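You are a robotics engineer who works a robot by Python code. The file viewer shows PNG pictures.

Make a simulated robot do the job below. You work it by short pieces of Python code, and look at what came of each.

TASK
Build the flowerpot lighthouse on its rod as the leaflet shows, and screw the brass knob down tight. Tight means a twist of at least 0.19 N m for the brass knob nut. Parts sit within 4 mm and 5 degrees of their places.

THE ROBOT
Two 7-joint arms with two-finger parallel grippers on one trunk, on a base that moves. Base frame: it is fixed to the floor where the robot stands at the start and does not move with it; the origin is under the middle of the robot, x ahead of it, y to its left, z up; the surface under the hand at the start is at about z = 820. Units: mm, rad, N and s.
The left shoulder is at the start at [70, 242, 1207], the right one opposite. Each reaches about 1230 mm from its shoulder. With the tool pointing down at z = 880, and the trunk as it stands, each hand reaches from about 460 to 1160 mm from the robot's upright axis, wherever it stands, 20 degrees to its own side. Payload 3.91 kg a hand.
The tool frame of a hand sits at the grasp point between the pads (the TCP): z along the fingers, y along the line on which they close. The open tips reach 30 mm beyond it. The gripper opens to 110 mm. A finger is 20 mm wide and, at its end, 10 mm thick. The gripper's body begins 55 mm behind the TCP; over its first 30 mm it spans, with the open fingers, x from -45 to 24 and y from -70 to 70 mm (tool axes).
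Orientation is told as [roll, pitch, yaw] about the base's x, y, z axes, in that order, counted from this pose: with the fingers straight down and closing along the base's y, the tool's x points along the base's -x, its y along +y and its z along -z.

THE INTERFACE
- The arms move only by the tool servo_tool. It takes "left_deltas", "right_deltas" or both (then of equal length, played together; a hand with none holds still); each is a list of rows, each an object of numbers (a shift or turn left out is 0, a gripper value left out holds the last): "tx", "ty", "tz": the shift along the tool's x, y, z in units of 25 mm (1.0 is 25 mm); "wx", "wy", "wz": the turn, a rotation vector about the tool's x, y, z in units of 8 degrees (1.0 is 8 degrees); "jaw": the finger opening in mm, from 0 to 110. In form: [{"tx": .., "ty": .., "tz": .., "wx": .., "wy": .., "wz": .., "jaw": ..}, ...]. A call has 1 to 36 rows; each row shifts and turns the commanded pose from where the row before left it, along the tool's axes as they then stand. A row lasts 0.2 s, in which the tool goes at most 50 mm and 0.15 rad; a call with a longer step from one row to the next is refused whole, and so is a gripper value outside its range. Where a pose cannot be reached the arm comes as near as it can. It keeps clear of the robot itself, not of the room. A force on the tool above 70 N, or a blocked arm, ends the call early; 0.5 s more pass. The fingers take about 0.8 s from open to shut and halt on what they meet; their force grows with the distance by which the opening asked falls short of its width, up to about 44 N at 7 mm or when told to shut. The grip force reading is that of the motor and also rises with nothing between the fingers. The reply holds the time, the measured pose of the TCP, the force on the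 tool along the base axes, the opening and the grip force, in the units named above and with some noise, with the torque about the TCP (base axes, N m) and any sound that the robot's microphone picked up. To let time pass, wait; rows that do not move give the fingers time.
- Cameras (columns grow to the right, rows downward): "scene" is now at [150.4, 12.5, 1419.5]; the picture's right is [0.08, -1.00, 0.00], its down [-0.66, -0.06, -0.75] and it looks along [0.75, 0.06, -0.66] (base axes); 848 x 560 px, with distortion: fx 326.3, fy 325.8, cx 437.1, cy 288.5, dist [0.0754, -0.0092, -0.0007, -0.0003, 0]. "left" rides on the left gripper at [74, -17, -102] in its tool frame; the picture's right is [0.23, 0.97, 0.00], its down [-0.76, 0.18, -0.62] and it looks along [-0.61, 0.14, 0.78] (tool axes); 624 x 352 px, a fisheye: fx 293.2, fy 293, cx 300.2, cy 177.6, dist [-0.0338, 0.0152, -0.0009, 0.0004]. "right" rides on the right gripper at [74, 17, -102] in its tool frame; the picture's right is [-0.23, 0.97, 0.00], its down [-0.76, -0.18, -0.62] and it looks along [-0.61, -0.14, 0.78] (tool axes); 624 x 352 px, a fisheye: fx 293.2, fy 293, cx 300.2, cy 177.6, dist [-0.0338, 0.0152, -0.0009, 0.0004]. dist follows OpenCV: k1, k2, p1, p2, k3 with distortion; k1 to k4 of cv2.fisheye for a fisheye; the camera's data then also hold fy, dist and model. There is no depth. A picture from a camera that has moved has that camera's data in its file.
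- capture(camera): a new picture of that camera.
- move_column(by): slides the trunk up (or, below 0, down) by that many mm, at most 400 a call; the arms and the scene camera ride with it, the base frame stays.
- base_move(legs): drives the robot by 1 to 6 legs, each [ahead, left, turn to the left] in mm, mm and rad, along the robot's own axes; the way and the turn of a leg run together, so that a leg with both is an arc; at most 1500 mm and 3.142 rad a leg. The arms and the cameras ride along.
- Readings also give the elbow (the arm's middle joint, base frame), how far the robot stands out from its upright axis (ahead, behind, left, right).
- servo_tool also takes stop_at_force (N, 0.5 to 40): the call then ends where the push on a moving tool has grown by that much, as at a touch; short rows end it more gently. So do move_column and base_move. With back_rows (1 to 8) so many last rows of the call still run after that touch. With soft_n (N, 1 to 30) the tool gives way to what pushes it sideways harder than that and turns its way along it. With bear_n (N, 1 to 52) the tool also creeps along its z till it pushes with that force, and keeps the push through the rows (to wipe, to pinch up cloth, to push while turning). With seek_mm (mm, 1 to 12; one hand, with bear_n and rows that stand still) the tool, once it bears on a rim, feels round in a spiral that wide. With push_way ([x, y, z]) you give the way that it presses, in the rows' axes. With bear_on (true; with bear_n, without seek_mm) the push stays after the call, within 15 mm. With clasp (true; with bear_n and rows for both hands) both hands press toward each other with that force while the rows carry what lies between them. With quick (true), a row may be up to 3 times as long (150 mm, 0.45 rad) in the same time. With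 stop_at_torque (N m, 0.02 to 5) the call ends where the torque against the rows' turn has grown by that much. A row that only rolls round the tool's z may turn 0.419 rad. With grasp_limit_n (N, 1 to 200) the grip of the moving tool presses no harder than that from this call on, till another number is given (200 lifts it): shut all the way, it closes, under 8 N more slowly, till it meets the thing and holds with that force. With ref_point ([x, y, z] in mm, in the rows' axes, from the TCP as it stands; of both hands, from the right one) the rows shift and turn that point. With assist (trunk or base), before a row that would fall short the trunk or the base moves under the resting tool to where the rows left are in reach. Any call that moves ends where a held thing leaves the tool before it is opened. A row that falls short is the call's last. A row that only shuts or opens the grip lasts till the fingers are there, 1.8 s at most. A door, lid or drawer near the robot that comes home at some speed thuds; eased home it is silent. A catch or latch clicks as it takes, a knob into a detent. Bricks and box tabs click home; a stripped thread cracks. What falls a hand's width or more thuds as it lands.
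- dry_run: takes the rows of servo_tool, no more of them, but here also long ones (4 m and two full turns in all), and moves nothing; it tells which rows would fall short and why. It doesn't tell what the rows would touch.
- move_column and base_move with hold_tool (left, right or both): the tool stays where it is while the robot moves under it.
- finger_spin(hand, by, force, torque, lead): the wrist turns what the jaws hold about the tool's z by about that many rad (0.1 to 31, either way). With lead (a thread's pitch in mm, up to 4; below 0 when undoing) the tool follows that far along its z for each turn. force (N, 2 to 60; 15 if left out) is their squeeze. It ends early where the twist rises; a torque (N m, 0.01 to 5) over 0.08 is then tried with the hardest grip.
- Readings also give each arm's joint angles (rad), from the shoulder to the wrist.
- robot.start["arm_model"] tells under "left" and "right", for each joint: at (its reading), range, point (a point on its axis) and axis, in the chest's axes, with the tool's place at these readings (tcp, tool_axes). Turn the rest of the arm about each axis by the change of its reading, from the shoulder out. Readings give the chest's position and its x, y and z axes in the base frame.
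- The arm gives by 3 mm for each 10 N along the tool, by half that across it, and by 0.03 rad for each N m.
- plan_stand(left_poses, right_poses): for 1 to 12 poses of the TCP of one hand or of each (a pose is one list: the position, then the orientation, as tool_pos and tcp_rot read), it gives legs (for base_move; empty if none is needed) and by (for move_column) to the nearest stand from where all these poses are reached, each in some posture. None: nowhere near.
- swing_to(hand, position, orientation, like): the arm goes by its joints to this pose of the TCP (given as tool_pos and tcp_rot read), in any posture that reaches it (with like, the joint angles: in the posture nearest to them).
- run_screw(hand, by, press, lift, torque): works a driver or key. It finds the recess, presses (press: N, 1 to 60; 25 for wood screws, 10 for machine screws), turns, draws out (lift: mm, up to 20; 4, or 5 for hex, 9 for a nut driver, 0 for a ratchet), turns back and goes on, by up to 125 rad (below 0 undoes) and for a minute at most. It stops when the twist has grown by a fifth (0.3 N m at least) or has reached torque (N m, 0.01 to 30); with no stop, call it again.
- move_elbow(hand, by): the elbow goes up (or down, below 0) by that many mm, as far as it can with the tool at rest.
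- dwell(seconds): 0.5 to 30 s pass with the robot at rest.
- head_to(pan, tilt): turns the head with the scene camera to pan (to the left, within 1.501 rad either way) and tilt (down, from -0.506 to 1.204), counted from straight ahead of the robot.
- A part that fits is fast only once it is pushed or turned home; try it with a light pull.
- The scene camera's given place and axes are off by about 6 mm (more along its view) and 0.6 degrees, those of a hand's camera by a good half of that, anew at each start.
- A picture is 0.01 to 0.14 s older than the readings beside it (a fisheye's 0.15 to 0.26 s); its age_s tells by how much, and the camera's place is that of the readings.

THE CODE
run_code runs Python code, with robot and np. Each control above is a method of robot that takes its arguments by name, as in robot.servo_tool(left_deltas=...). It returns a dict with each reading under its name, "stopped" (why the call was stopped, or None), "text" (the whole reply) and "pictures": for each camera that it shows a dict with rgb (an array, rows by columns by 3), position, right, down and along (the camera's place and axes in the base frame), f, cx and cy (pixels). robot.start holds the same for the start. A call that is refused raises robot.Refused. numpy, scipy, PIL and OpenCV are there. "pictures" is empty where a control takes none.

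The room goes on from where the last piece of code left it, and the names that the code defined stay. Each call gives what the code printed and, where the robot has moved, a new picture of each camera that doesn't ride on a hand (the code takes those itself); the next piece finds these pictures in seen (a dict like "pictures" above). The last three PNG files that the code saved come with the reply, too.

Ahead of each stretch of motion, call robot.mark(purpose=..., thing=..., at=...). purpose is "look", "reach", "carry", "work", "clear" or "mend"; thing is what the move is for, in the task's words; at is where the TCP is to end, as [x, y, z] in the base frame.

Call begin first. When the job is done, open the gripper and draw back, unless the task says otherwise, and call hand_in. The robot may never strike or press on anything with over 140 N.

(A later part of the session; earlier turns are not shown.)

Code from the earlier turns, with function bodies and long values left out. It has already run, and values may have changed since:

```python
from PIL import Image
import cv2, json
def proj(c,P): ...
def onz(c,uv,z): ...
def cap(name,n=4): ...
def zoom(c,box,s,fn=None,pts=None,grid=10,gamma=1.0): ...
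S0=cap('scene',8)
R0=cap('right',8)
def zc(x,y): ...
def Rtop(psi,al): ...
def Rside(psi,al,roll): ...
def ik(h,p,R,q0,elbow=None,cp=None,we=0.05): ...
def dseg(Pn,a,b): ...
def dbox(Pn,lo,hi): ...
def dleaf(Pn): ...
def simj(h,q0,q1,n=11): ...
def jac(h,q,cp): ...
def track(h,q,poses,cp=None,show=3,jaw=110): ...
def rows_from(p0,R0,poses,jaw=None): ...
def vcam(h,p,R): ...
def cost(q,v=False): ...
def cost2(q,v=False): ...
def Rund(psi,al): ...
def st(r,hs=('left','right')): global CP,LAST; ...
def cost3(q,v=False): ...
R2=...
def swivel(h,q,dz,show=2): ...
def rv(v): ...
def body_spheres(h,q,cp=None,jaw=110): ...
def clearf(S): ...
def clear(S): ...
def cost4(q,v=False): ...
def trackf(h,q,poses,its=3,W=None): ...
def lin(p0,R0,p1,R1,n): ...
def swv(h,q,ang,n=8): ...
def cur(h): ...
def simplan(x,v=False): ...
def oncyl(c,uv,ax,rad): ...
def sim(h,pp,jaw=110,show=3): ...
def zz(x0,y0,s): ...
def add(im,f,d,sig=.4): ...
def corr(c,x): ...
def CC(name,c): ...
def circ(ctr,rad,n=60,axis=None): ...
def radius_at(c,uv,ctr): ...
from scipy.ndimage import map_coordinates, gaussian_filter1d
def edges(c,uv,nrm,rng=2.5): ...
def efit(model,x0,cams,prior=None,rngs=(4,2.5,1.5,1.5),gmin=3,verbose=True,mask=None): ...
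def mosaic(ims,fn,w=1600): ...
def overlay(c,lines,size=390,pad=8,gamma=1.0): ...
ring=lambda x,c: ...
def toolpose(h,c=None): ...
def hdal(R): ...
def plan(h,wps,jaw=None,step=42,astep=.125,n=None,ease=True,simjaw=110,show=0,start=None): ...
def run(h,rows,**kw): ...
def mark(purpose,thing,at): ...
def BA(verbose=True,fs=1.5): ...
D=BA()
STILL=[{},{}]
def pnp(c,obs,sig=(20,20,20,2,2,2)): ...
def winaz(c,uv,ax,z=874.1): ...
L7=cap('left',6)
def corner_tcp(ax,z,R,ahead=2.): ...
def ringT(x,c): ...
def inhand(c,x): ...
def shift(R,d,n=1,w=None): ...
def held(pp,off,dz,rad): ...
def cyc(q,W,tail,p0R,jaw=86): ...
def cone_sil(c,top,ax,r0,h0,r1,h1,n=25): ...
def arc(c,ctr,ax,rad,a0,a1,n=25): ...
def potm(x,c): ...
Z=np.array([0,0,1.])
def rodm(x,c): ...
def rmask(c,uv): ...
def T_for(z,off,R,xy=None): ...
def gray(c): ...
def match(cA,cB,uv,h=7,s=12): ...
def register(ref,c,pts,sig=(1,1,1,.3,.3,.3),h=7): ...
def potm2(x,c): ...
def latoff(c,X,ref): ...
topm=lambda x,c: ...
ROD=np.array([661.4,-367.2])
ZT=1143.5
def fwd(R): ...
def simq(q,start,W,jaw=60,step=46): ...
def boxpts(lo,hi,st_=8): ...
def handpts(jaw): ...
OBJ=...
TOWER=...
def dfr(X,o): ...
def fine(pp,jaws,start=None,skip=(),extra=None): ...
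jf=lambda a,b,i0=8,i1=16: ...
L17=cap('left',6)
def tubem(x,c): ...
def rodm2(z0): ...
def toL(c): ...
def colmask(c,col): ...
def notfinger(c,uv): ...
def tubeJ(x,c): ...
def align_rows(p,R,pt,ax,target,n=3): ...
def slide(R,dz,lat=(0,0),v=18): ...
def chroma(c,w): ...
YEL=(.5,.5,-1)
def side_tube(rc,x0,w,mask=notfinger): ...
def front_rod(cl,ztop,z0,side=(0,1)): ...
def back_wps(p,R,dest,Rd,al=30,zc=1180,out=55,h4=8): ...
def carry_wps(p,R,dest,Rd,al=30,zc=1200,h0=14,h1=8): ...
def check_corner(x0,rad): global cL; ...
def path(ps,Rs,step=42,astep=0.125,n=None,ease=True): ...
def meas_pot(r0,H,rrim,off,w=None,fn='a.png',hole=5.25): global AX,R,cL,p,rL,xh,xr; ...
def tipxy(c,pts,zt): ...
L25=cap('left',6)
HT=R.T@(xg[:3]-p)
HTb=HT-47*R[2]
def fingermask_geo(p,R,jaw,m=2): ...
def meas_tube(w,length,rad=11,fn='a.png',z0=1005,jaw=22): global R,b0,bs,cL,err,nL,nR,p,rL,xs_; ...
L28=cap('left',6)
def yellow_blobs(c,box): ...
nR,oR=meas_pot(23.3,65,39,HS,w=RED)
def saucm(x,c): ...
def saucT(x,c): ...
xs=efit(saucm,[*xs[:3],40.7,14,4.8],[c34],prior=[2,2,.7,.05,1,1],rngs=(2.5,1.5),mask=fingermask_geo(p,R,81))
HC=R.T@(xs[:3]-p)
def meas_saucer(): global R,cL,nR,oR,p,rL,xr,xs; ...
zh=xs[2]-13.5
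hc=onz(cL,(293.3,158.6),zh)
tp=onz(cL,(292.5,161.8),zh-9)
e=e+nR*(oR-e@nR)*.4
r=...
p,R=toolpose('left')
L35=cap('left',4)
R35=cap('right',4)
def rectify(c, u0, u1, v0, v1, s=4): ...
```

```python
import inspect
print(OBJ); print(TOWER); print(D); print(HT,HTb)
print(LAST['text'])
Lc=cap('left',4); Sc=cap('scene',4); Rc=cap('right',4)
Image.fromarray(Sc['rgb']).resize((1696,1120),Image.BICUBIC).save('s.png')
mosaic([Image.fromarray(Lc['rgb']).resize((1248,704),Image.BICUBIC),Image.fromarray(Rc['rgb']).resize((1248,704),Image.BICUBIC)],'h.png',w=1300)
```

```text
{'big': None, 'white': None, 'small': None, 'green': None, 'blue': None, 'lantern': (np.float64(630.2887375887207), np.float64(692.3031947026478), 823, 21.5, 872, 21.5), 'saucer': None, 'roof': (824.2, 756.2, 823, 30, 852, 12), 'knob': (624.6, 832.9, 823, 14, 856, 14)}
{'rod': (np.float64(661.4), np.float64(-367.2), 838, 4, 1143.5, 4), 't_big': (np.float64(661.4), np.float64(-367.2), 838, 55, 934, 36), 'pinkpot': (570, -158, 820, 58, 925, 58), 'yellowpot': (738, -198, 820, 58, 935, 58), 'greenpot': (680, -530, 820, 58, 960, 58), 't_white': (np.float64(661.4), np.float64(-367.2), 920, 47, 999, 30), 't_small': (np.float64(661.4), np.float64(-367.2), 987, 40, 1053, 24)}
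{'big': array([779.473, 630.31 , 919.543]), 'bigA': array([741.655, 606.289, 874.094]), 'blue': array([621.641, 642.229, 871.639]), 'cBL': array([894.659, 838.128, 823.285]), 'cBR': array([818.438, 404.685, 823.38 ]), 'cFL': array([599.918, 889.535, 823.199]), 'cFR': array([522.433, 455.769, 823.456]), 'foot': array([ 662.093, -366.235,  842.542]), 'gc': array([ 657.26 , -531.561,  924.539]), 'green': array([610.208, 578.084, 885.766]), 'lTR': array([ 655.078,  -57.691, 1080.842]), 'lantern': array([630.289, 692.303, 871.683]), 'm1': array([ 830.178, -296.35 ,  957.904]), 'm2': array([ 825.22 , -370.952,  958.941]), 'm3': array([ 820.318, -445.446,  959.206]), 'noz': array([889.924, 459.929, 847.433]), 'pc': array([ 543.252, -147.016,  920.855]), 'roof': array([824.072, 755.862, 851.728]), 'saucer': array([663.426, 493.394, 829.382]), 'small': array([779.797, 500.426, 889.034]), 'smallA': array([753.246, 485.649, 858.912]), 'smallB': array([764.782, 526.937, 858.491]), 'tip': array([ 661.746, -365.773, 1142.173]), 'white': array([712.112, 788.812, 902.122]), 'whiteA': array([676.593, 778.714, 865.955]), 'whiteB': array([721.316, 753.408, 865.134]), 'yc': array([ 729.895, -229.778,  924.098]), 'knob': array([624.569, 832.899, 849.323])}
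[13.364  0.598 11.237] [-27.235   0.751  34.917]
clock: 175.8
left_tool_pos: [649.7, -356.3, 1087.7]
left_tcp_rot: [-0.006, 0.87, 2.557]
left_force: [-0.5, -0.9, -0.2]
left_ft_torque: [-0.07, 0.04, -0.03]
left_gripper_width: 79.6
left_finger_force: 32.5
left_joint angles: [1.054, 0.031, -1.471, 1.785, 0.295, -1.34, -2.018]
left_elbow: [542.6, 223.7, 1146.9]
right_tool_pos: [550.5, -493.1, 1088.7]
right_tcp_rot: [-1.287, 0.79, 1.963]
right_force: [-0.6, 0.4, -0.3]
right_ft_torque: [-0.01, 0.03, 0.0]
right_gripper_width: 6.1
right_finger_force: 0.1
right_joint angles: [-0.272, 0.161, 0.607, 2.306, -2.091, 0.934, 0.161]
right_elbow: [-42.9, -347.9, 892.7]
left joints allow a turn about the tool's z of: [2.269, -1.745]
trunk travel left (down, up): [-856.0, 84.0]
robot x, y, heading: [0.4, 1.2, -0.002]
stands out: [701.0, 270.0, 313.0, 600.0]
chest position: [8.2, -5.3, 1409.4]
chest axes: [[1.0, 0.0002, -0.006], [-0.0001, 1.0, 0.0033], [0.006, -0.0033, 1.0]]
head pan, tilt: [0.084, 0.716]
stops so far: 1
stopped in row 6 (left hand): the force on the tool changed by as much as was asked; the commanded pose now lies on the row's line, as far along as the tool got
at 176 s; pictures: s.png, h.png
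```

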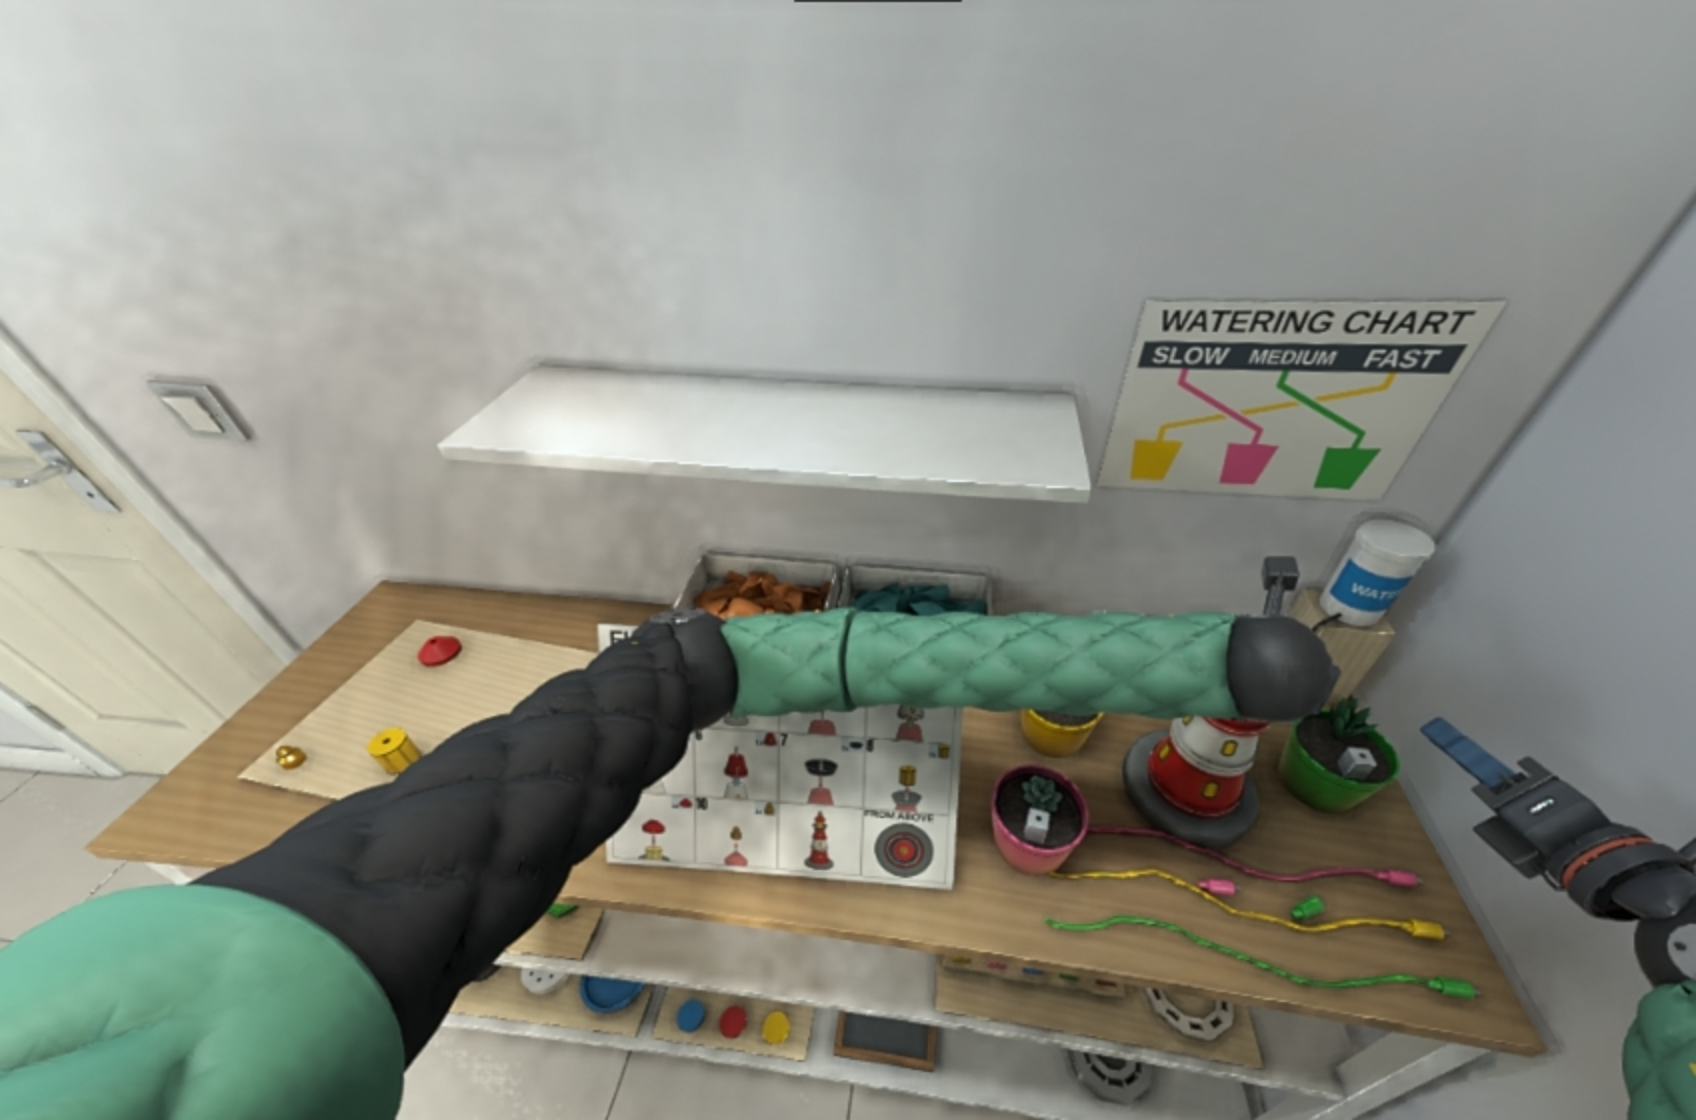

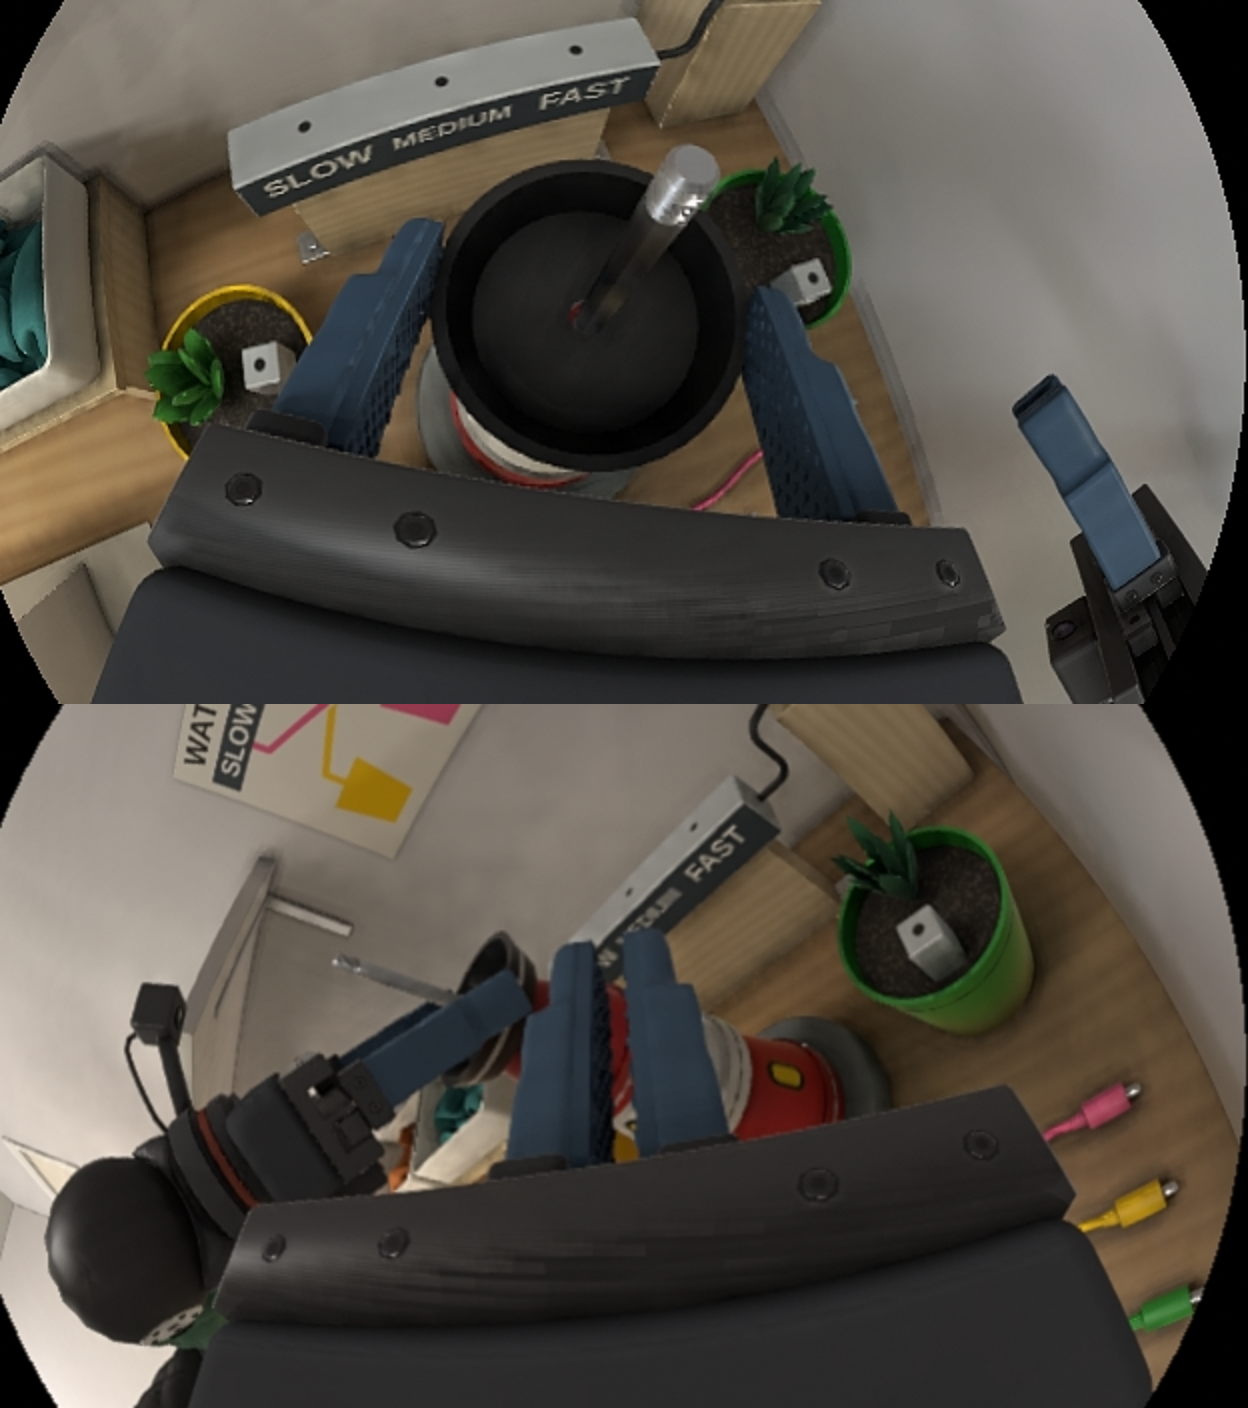

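```python
Sc=cap('scene',24)
mosaic([zoom(Sc,(385,360,485,450),12,grid=0),zoom(Sc,(300,390,400,445),10,grid=0),zoom(Sc,(130,355,220,395),6,grid=0)],'s.png',w=1700)
```

```text
at 176 s; pictures: s.png
```

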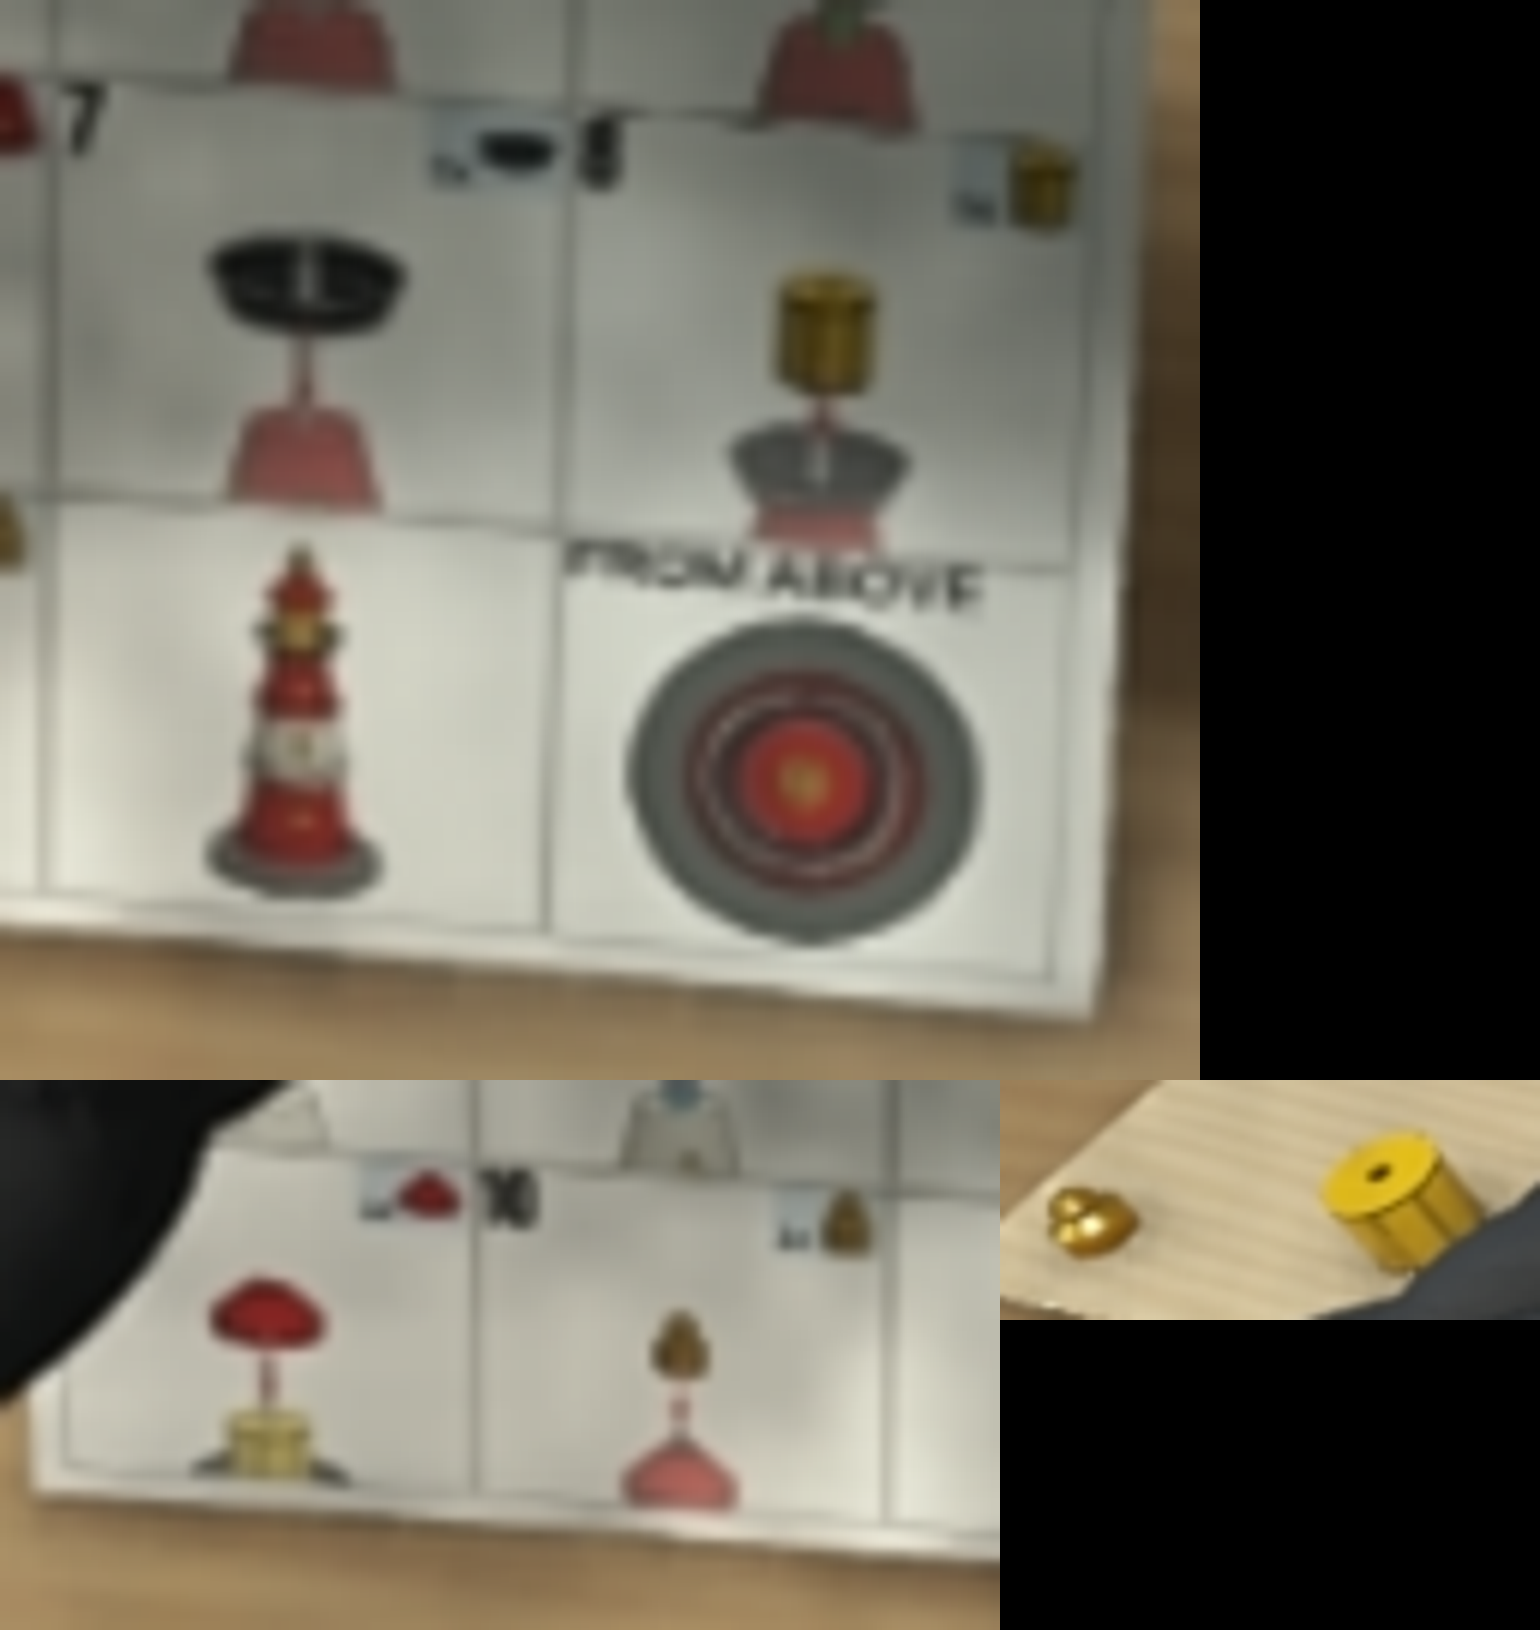

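```python
cS=CC('scene',Sc)
def bars(c,ctr,rad,zs,span=80):
    o=c['position']-ctr; a0=np.degrees(np.arctan2(o[1],o[0])); A=np.arange(a0-span,a0+span,1.); f=c['rgb'].astype(float)[...,:2].sum(-1); out=[]
    for z in zs:
        X=np.c_[ctr[0]+rad*np.cos(np.radians(A)),ctr[1]+rad*np.sin(np.radians(A)),np.full(len(A),z)]; uv=proj(c,X); out.append(map_coordinates(f,[uv[:,1],uv[:,0]],order=3))
    pr=np.mean(out,0); d=gaussian_filter1d(pr,2)-gaussian_filter1d(pr,14)
    return A,pr,[(round(A[i]%360,1),round(d[i])) for i in range(1,len(A)-1) if d[i]<d[i-1] and d[i]<d[i+1] and d[i]<-4]
A,pr,b=bars(cS,D['lantern'],21,np.arange(848,868,2)); print(b)
TOWER['t_saucer']=(*ROD,1052,30,1069.7,40.5)
p,R=toolpose('left'); print(p,hdal(R))
```

```text
[(np.float64(203.5), -32), (np.float64(248.5), -43), (np.float64(294.5), -20)]
[ 648.26  -356.041 1086.246] [-33.33  40.3   -0.21]
at 176 s; pictures: none, as the robot has not moved
```

```python
Rg=Rtop(20,30); LAN=D['lantern'].copy()
Tg=np.r_[LAN[:2],LAN[2]-13]-Rg@np.array([0,0,16.]); pre=Tg-fwd(Rg)*30+[0,0,42]
p,R=toolpose('left')
W=back_wps(p,R,pre,Rg,al=30,zc=1180,out=55,h4=8)
rows=plan('left',W,jaw=jf(102,68,8,18),step=46,simjaw=100,show=4); print(len(rows))
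fine(plan.pp,[r_['jaw'] for r_ in rows],start=(p,R))
print(Tg,pre)
```

```text
0 [ 638. -352. 1090.] [ 540.  216. 1144.] [ 1.05  0.04 -1.47  1.81  0.29 -1.36 -2.01] [ 39.  38. 247. 128. 228. 174.]
4 [ 596. -229. 1130.] [ 526.  341. 1142.] [ 1.04  0.27 -1.48  2.14  0.13 -1.38 -1.94] [ 96.  49. 367. 132. 226. 178.]
8 [ 625.  -56. 1181.] [ 480.  513. 1197.] [ 1.08  0.61 -1.39  2.34  0.23 -1.31 -1.95] [237.  72. 540.  78. 281. 229.]
12 [ 634.  126. 1182.] [ 361.  660. 1249.] [ 1.04  0.97 -1.32  2.45  0.27 -1.22 -1.9 ] [415.  72. 723.  78. 333. 280.]
16 [ 632.  309. 1172.] [ 217.  746. 1318.] [ 0.96  1.31 -1.27  2.46  0.21 -1.13 -1.75] [599.  62. 889.  97. 324. 409.]
20 [ 619.  486. 1129.] [ 106.  773. 1390.] [ 0.87  1.56 -1.31  2.35  0.1  -0.98 -1.54] [753.  58. 893. 128. 281. 535.]
24 [ 602.  617. 1005.] [  87.  775. 1397.] [ 0.75  1.6  -1.44  2.11 -0.21 -0.79 -1.22] [860. 156. 893. 207. 157. 618.]
28 [589. 677. 909.] [ 107.  772. 1364.] [ 0.67  1.53 -1.52  1.92 -0.43 -0.75 -0.98] [856. 200. 893. 288.  60. 664.]
left min clear [rod leaf wall shelf table pink] [ 39.  38. 247.  75.  60. 167.] limit margin [1.83 0.44 1.05 0.05 2.44 0.57 0.99]
29
fine {'lantern': 23.4, 'rod': 43.1, 't_small': 26.8, 't_saucer': 9.3, 'leaf': 44.1}
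[617.268 687.564 866.683] [589.077 677.303 908.683]
at 176 s; pictures: none, as the robot has not moved
```

```python
mark('clear','black saucer',p)
r=run('left',[dict(jaw=102)],grasp_limit_n=200)
p,R=toolpose('left')
rows=plan('left',back_wps(p,R,pre,Rg,al=30,zc=1180,out=55,h4=8),jaw=jf(102,68,8,18),step=46,simjaw=100)
mark('reach','yellow lantern',pre)
r=run('left',rows+STILL)
Lc=cap('left',8); cL=CC('left',Lc)
x=efit(ring,[*LAN,21],[cL],prior=[4,4,2,1],rngs=(6,3,1.5,1.5),mask=notfinger)
mosaic([Image.fromarray(Lc['rgb']).resize((936,528),Image.BICUBIC),overlay(cL,ring(x,cL),size=600,pad=40)],'a.png')
```

```text
t 176.3 stopped: None chest [8.4, -5.1, 1409.5]
left p [647.9, -355.4, 1088.8] hd -32.7 al 39.9 ytilt -0.55 F [-0.9, -0.4, 0.2] T [0.03, -0.03, -0.01] w 101.9 0.1 
   el [544.4, 222.8, 1149.5] q [1.056, 0.033, -1.475, 1.787, 0.288, -1.342, -2.018]
  >> ['left_mean force: [-0.32, -0.41, -0.17]', 'right_mean force: [-0.05, 0.26, -0.08]', "left joints allow a turn about the tool's z of: [2.269, -1.745]", 'stops so far: 1']
   cam-derived [ 648.5 -355.9 1087.2] [-33.34  40.07  -0.56]
left min clear [rod leaf wall shelf table pink] [ 41.  38. 248.  74.  59. 167.] limit margin [1.83 0.44 1.05 0.05 2.44 0.57 0.99]
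t 183.3 stopped: None chest [4.2, 3.5, 1411.9]
left p [586.1, 676.3, 906.9] hd 19.7 al 30.1 ytilt 0.43 F [-0.3, 0.4, 0.9] T [0.01, 0.0, 0.0] w 68.1 0.0 
   el [114.3, 779.6, 1356.8] q [0.576, 1.513, -1.417, 1.918, -0.417, -0.759, -0.995]
  >> ['left_mean force: [-0.01, 0.17, -0.16]', 'right_mean force: [-0.08, 0.03, 0.08]', "left joints allow a turn about the tool's z of: [1.92, -4.014]", 'stops so far: 1']
   cam-derived [586.6 675.5 905.6] [19.96 30.12  0.37]
  fit [633.35 690.06 871.99  20.93] +- [1.24 0.18 1.91 0.27] n 52 med 0.20 px
at 183 s; pictures: scene, a.png
```

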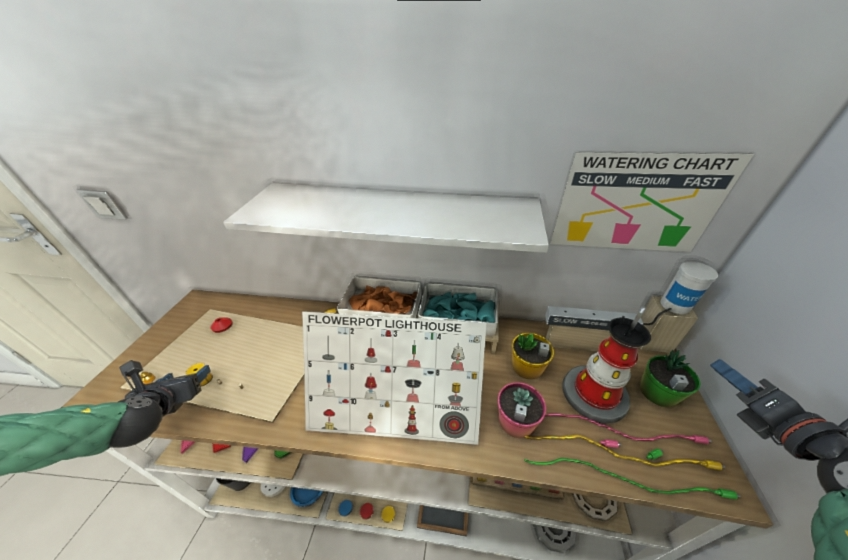

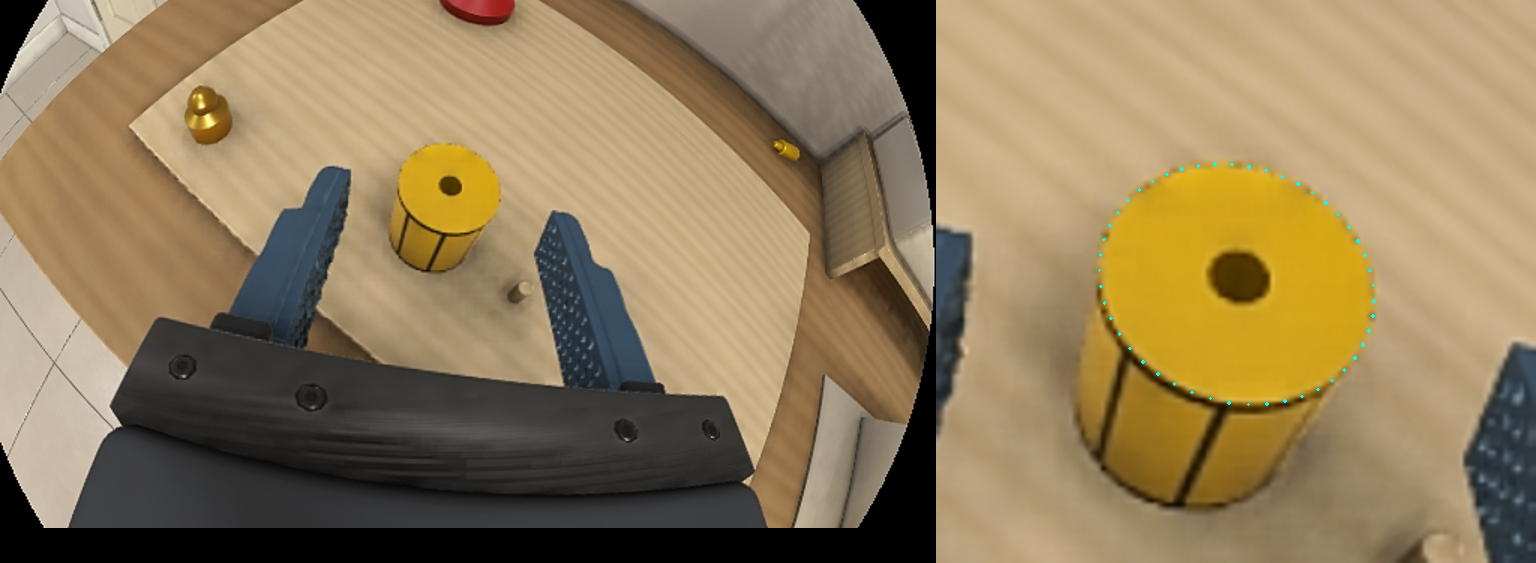

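```python
Lc=cap('left',16); cL=CC('left',Lc); cLan=cL
cyl=lambda x,c:[circ(x[:3],x[3],48),arc(c,np.r_[x[:2],823.5],Z,x[3],-70,70)]+cone_sil(c,x[:3],Z,x[3],5,x[3],x[2]-823.5-3,15)+[circ(x[:3],x[4],20)]
xl=efit(cyl,[633.3,690.1,872,21,4.7],[cL],prior=[4,4,2,1,1],rngs=(3,1.5,1.5),mask=notfinger)
print(bars(cL,xl[:3],xl[3],np.arange(835,862,2),span=75)[2])
uv=proj(cL,D['knob']).astype(int)
mosaic([overlay(cL,cyl(xl,cL),size=600,pad=10),zoom(cL,(uv[0]-30,uv[1]-22,uv[0]+30,uv[1]+38),14,pts=proj(cL,D['knob']))],'a.png')
```

```text
fit [634.37 690.2  870.38  21.07   4.66] +- [0.11 0.04 0.18 0.05 0.05] n 128 med 0.18 px
[(np.float64(156.0), -116), (np.float64(201.0), -118), (np.float64(245.0), -30)]
at 183 s; pictures: a.png
```

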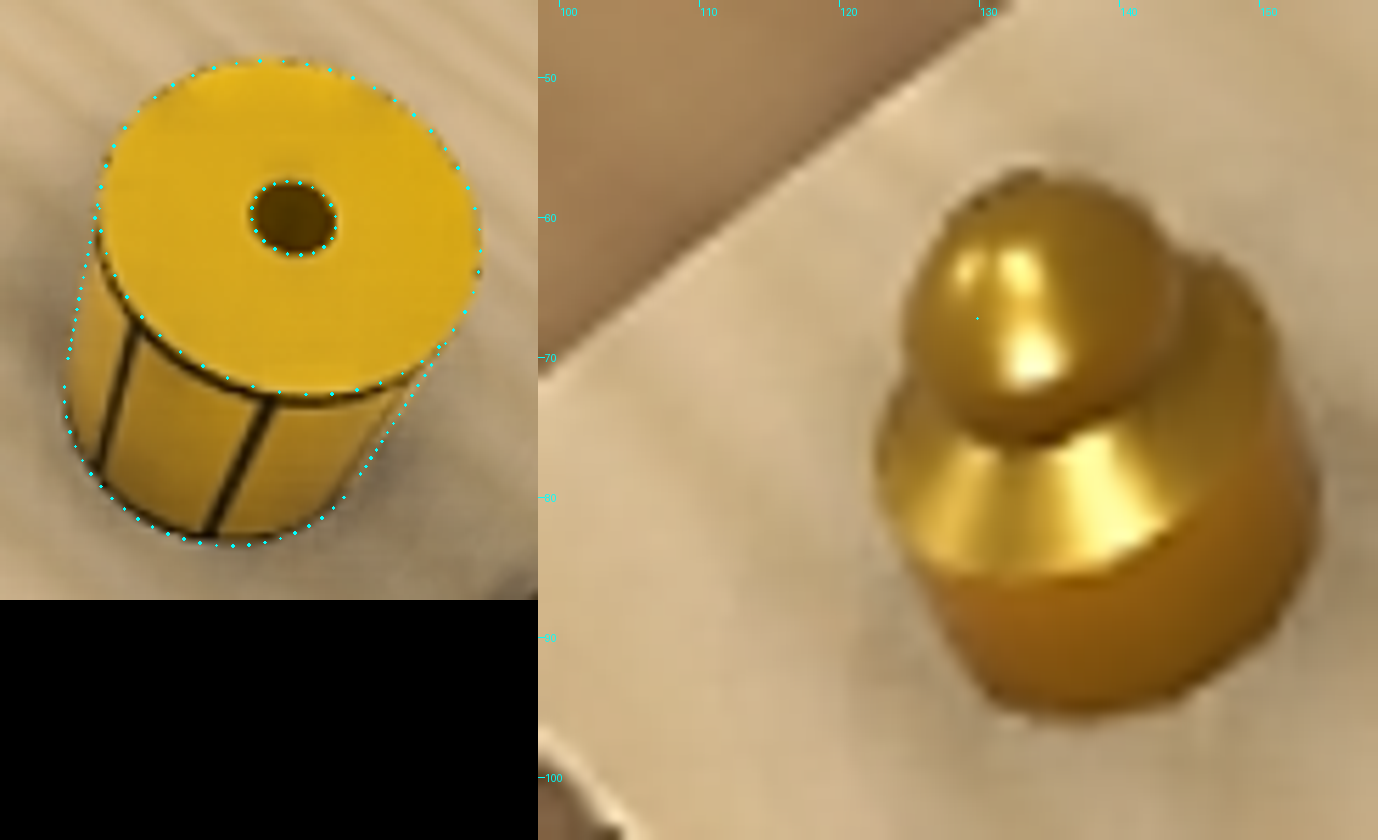

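```python
def sph_sil(c,ctr,rad,a0=0,a1=360,n=30):
    o=c['position']-ctr; d=np.linalg.norm(o); o/=d; e1=Z-(Z@o)*o; e1/=np.linalg.norm(e1); e2=np.cross(o,e1); a=np.radians(np.linspace(a0,a1,n))
    return ctr+o*rad*rad/d+rad*np.sqrt(1-(rad/d)**2)*(np.cos(a)[:,None]*e1+np.sin(a)[:,None]*e2)
knobm=lambda x,c:[arc(c,np.r_[x[:2],823.5],Z,x[2],-85,85),arc(c,np.r_[x[:2],823.5+x[3]],Z,x[2],-110,110),sph_sil(c,np.r_[x[:2],823.5+x[4]],x[5],-80,80,20)]+cone_sil(c,np.r_[x[:2],823.5+x[3]],Z,x[2],1,x[2],x[3]-1,6)
xk=efit(knobm,[628,830.5,13,13,27,8],[cL],prior=[4,4,2,3,4,2],rngs=(5,3,1.5,1.5))
overlay(cL,knobm(xk,cL),size=600,pad=6).save('k.png')
LAN=np.r_[xl[:2],870.5]; Rg=Rtop(18,30); Tg=np.r_[LAN[:2],LAN[2]-12.5]-Rg@np.array([0,0,16.])
p,R=toolpose('left')
rows=plan('left',[(Tg,Rg)],jaw=jf(68,54,0,5),step=16,simjaw=60,ease=(1,3))
OBJ['lantern']=(*LAN[:2],823,21,870.5,21); OBJ['peg']=(624,640,823,4,845,4)
fine(plan.pp,[r_['jaw'] for r_ in rows],start=(p,R)); print(len(rows),Tg)
mark('reach','yellow lantern',Tg)
r=run('left',rows+STILL)
Lc=cap('left',6); cL=CC('left',Lc); p,R=toolpose('left',Lc)
x=efit(lambda x,c:[circ(x[:3],21.07,48),circ(x[:3],4.66,20)],LAN,[cL],prior=[3,3,1.5],rngs=(5,3,1.5),mask=fingermask_geo(p,R,54))
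print('top centre in tool',R.T@(x-p))
mosaic([overlay(cL,[circ(x,21.07,48),circ(x,4.66,20)],size=700,pad=50)],'a.png')
```

```text
fit [628.14 832.03  12.99  14.42  22.72   8.46] +- [0.08 0.13 0.07 0.17 0.42 0.19] n 88 med 0.13 px
left min clear [rod leaf wall shelf table pink] [858. 201. 900. 293.  16. 667.] limit margin [1.73 1.07 1.15 0.61 2.4  1.25 2.01]
fine {'lantern': 5.9, 'peg': 11.7, 'board': 18.8}
6 [621.188 685.915 866.   ]
t 185.0 stopped: None chest [6.2, 4.4, 1408.8]
left p [620.6, 688.1, 868.6] hd 18.3 al 30.1 ytilt -0.34 F [0.1, -0.6, -0.2] T [-0.02, 0.0, -0.01] w 54.6 0.0 
   el [138.9, 770.9, 1325.1] q [0.663, 1.435, -1.504, 1.794, -0.459, -0.7, -0.977]
  >> ['left_mean force: [0.11, 0.41, 0.04]', 'right_mean force: [-0.06, -0.31, 0.17]', "left joints allow a turn about the tool's z of: [2.094, -6.283]", 'stops so far: 1']
   cam-derived [620.3 687.5 867. ] [18.22 30.21 -0.29]
  fit [632.34 692.5  871.75] +- [0.09 0.04 0.18] n 65 med 0.23 px
top centre in tool [10.657 -1.048  8.803]
at 185 s; pictures: scene, k.png, a.png
```

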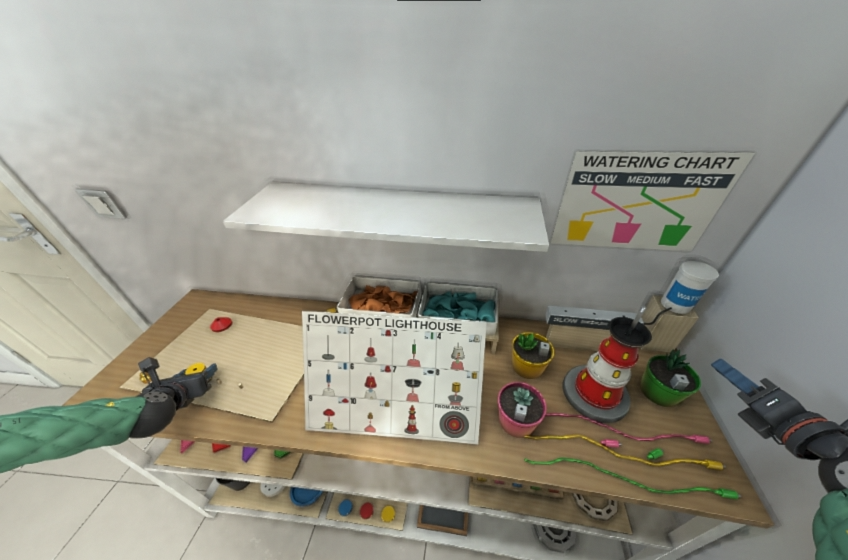

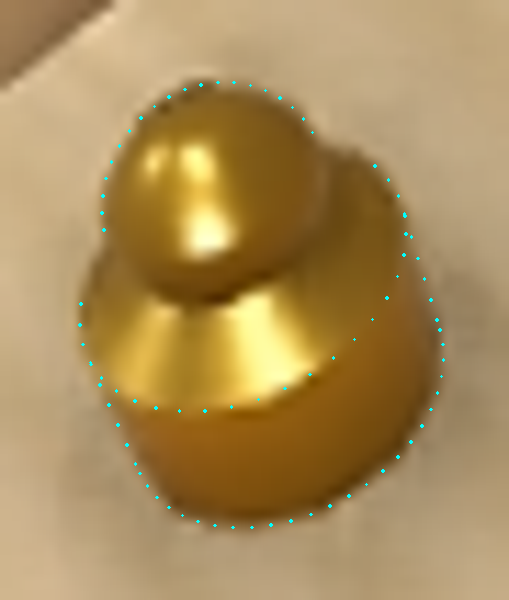

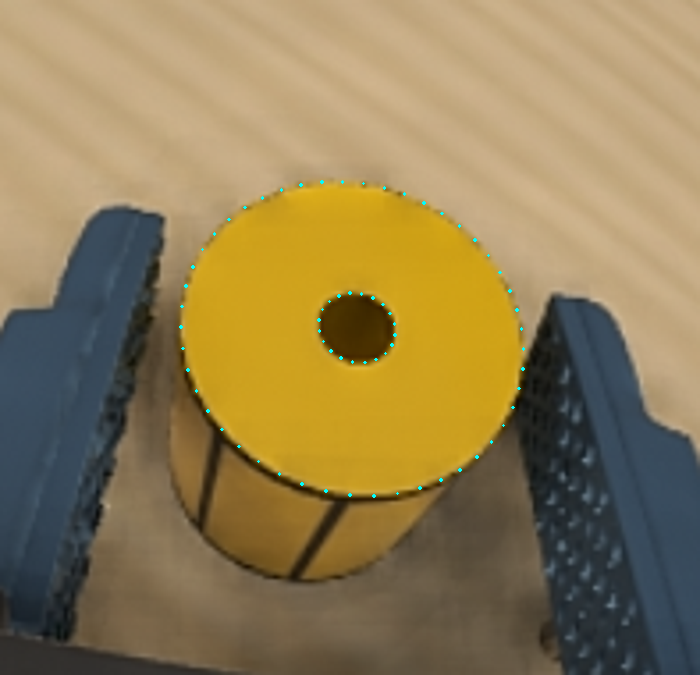

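```python
mark('reach','yellow lantern',p)
r=run('left',[dict(jaw=0)]+STILL,grasp_limit_n=30)
Lc=cap('left',12); cL=CC('left',Lc); p,R=toolpose('left',Lc)
lm=lambda x,c:[circ(x[:3],21.07,48),circ(x[:3],4.66,20)]
x=efit(lm,[632.8,691.3,871.5],[cL],prior=[3,3,1.5],rngs=(5,3,1.5),mask=fingermask_geo(p,R,42))
xt=efit(tubeJ,[*x,21.07,47,0,0],[cL],prior=[2,2,1,.1,.3,2,2],rngs=(2,1.5),mask=fingermask_geo(p,R,42))
HT=R.T@(x-p); HTb=R.T@(x-47*Z-p); print('HT',HT,HTb); Rlan=R.copy()
print(bars(cL,x,21.07,np.arange(840,862,2),span=75)[2])
mosaic([overlay(cL,tubeJ(xt,cL)+[circ(x,4.66,20)],size=700,pad=50)],'a.png')
```

```text
t 186.4 stopped: None chest [6.1, 4.3, 1408.8]
left p [620.5, 688.2, 868.6] hd 18.1 al 30.1 ytilt -0.09 F [0.3, 0.7, 0.9] T [0.0, 0.01, 0.0] w 39.8 27.6 
   el [139.7, 771.6, 1322.9] q [0.661, 1.435, -1.503, 1.792, -0.463, -0.696, -0.972]
  >> ['left_mean force: [-0.12, 0.04, 0.11]', 'right_mean force: [0.19, 0.33, -0.03]', "left joints allow a turn about the tool's z of: [2.094, -6.283]", 'stops so far: 1']
   cam-derived [620.2 687.5 867. ] [18.21 30.15 -0.04]
  fit [632.53 691.12 871.62] +- [0.1  0.05 0.2 ] n 53 med 0.19 px
  fit [632.67 691.14 871.35  21.01  47.16   0.06  -0.44] +- [0.29 0.07 0.53 0.1  0.33 0.14 0.14] n 73 med 0.17 px
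HT [10.434  0.423  8.753] [-30.209   0.46   32.358]
[(np.float64(113.7), -57), (np.float64(157.7), -101), (np.float64(202.7), -105), (np.float64(248.7), -28)]
at 186 s; pictures: scene, a.png
```

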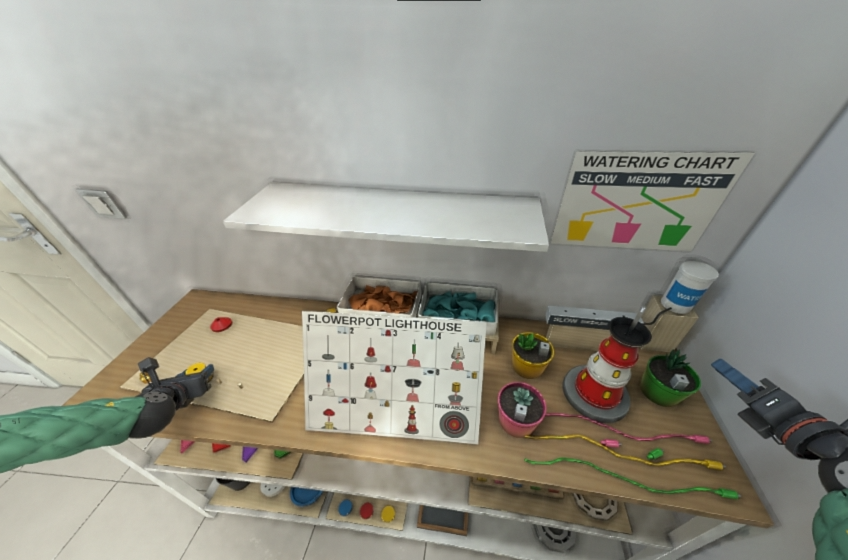

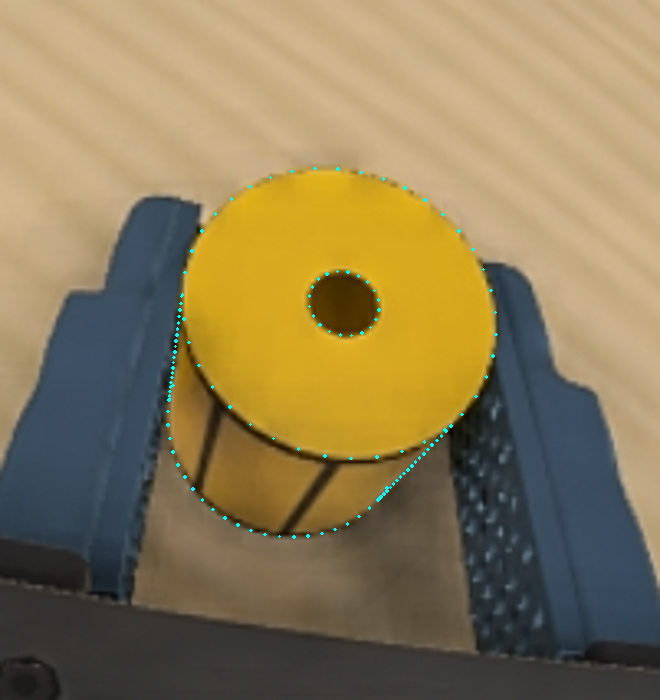

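```python
OBJ['lantern']=None; OBJ['knob']=(628,832,823,13,855,13)
Rd=Rtop(-34,30.15); dest=T_for(ZT+20,HTb,Rd); print(dest)
W=carry_wps(p,R,dest,Rd,al=30.15,zc=1200,h0=15,h1=8)
rows=plan('left',W,step=47,ease=(3,5),simjaw=42,show=4); print(len(rows))
ex=np.concatenate([circ(np.array([0,0,z]),21,16)@Rlan for z in (0,-24,-47)])+HT
fine(plan.pp[2:],42,extra=ex)
```

```text
[ 651.039 -359.657 1205.874]
0 [620. 688. 878.] [ 132.  775. 1330.] [ 0.67  1.45 -1.5   1.81 -0.44 -0.7  -0.99] [858. 210. 901. 295.  27. 677.]
4 [ 624.  647. 1016.] [  89.  784. 1394.] [ 0.78  1.59 -1.42  2.05 -0.15 -0.72 -1.28] [868. 183. 902. 196. 165. 652.]
8 [ 636.  513. 1139.] [ 108.  783. 1388.] [ 0.89  1.55 -1.29  2.3   0.16 -0.97 -1.57] [778. 101. 902. 114. 287. 564.]
12 [ 645.  344. 1198.] [ 206.  760. 1332.] [ 0.99  1.34 -1.24  2.43  0.29 -1.14 -1.77] [632.  85. 899.  74. 346. 460.]
16 [ 645.  164. 1207.] [ 322.  703. 1281.] [ 1.07  1.08 -1.28  2.43  0.41 -1.01 -2.04] [483.  94. 784.  61. 356. 341.]
20 [ 642.  -19. 1216.] [ 464.  563. 1229.] [ 1.13  0.7  -1.33  2.34  0.39 -1.19 -2.06] [303. 103. 608.  58. 313. 266.]
24 [ 638. -201. 1221.] [ 551.  366. 1202.] [ 1.15  0.3  -1.38  2.14  0.29 -1.4  -1.98] [128.  64. 425.  61. 286. 266.]
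28 [ 648. -337. 1209.] [ 566.  236. 1201.] [ 1.17  0.06 -1.42  1.9   0.26 -1.37 -1.98] [ 30.  54. 290.  88. 285. 264.]
30 [ 651. -360. 1206.] [ 566.  216. 1201.] [ 1.17  0.02 -1.43  1.85  0.25 -1.36 -1.98] [ 35.  54. 268.  88. 285. 256.]
left min clear [rod leaf wall shelf table pink] [ 30.  54. 268.  58.  27. 256.] limit margin [1.8  0.42 1.07 0.07 2.42 0.6  0.91]
31
fine {'rod': 22.2, 'shelf': 58.5}
at 186 s; pictures: none, as the robot has not moved
```

```python
mark('carry','yellow lantern',T_for(1056,HTb,Rd))
r=run('left',rows+STILL)
meas_tube(YEL,47,rad=21.07,z0=1072,jaw=42)
x=efit(lm,p+R@HT,[cL],prior=[3,3,1.5],rngs=(3,1.5),mask=fingermask_geo(p,R,42)); print('in hand',R.T@(x-p),HT)
```

```text
t 194.1 stopped: None chest [9.1, -5.4, 1409.7]
left p [651.9, -360.8, 1201.1] hd -33.9 al 30.4 ytilt -0.03 F [0.7, 0.6, -0.1] T [0.0, -0.03, -0.03] w 39.8 28.0 
   el [571.1, 219.7, 1206.9] q [1.178, 0.031, -1.44, 1.869, 0.257, -1.356, -1.962]
  >> ['left_mean force: [-0.02, 0.05, -0.19]', 'right_mean force: [-0.41, 0.12, 0.07]', "left joints allow a turn about the tool's z of: [2.269, -1.745]", 'stops so far: 1']
   cam-derived [ 652.8 -360.5 1200.8] [-33.97  30.29   0.02]
reg n 9 pnp [-0.97 -0.22 -0.74  0.08 -0.06  0.01] rms 0.07
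  fit [ 663.79 -365.94 1206.22   20.46   45.53    2.5    -2.54] +- [2.   2.14 0.64 0.22 0.62 0.69 0.68] n 53 med 0.10 px
side: bottom lateral -1.03 top lateral -0.90 bottom z 1160.8 n [-0.733  0.68 ]
  fit [ 661.27 -367.07    3.79] +- [1.02 1.1  0.04] n 123 med 0.14 px
  fit [ 663.62 -368.85] +- [0.04 0.08] n 39 med 0.13 px
  fit [ 660.55 -367.74] +- [1.19 1.78] n 37 med 0.16 px
side -1.22 front 1.76 part-rod [1.969 0.327] | by pose [ 1.636 -0.785] z 14.888898336952707 seen 17.274848849851196
  fit [ 663.42 -368.35 1204.51] +- [0.08 0.07 0.19] n 53 med 0.21 px
in hand [9.876 0.565 9.548] [10.434  0.423  8.753]
at 194 s; pictures: scene, a.png
```

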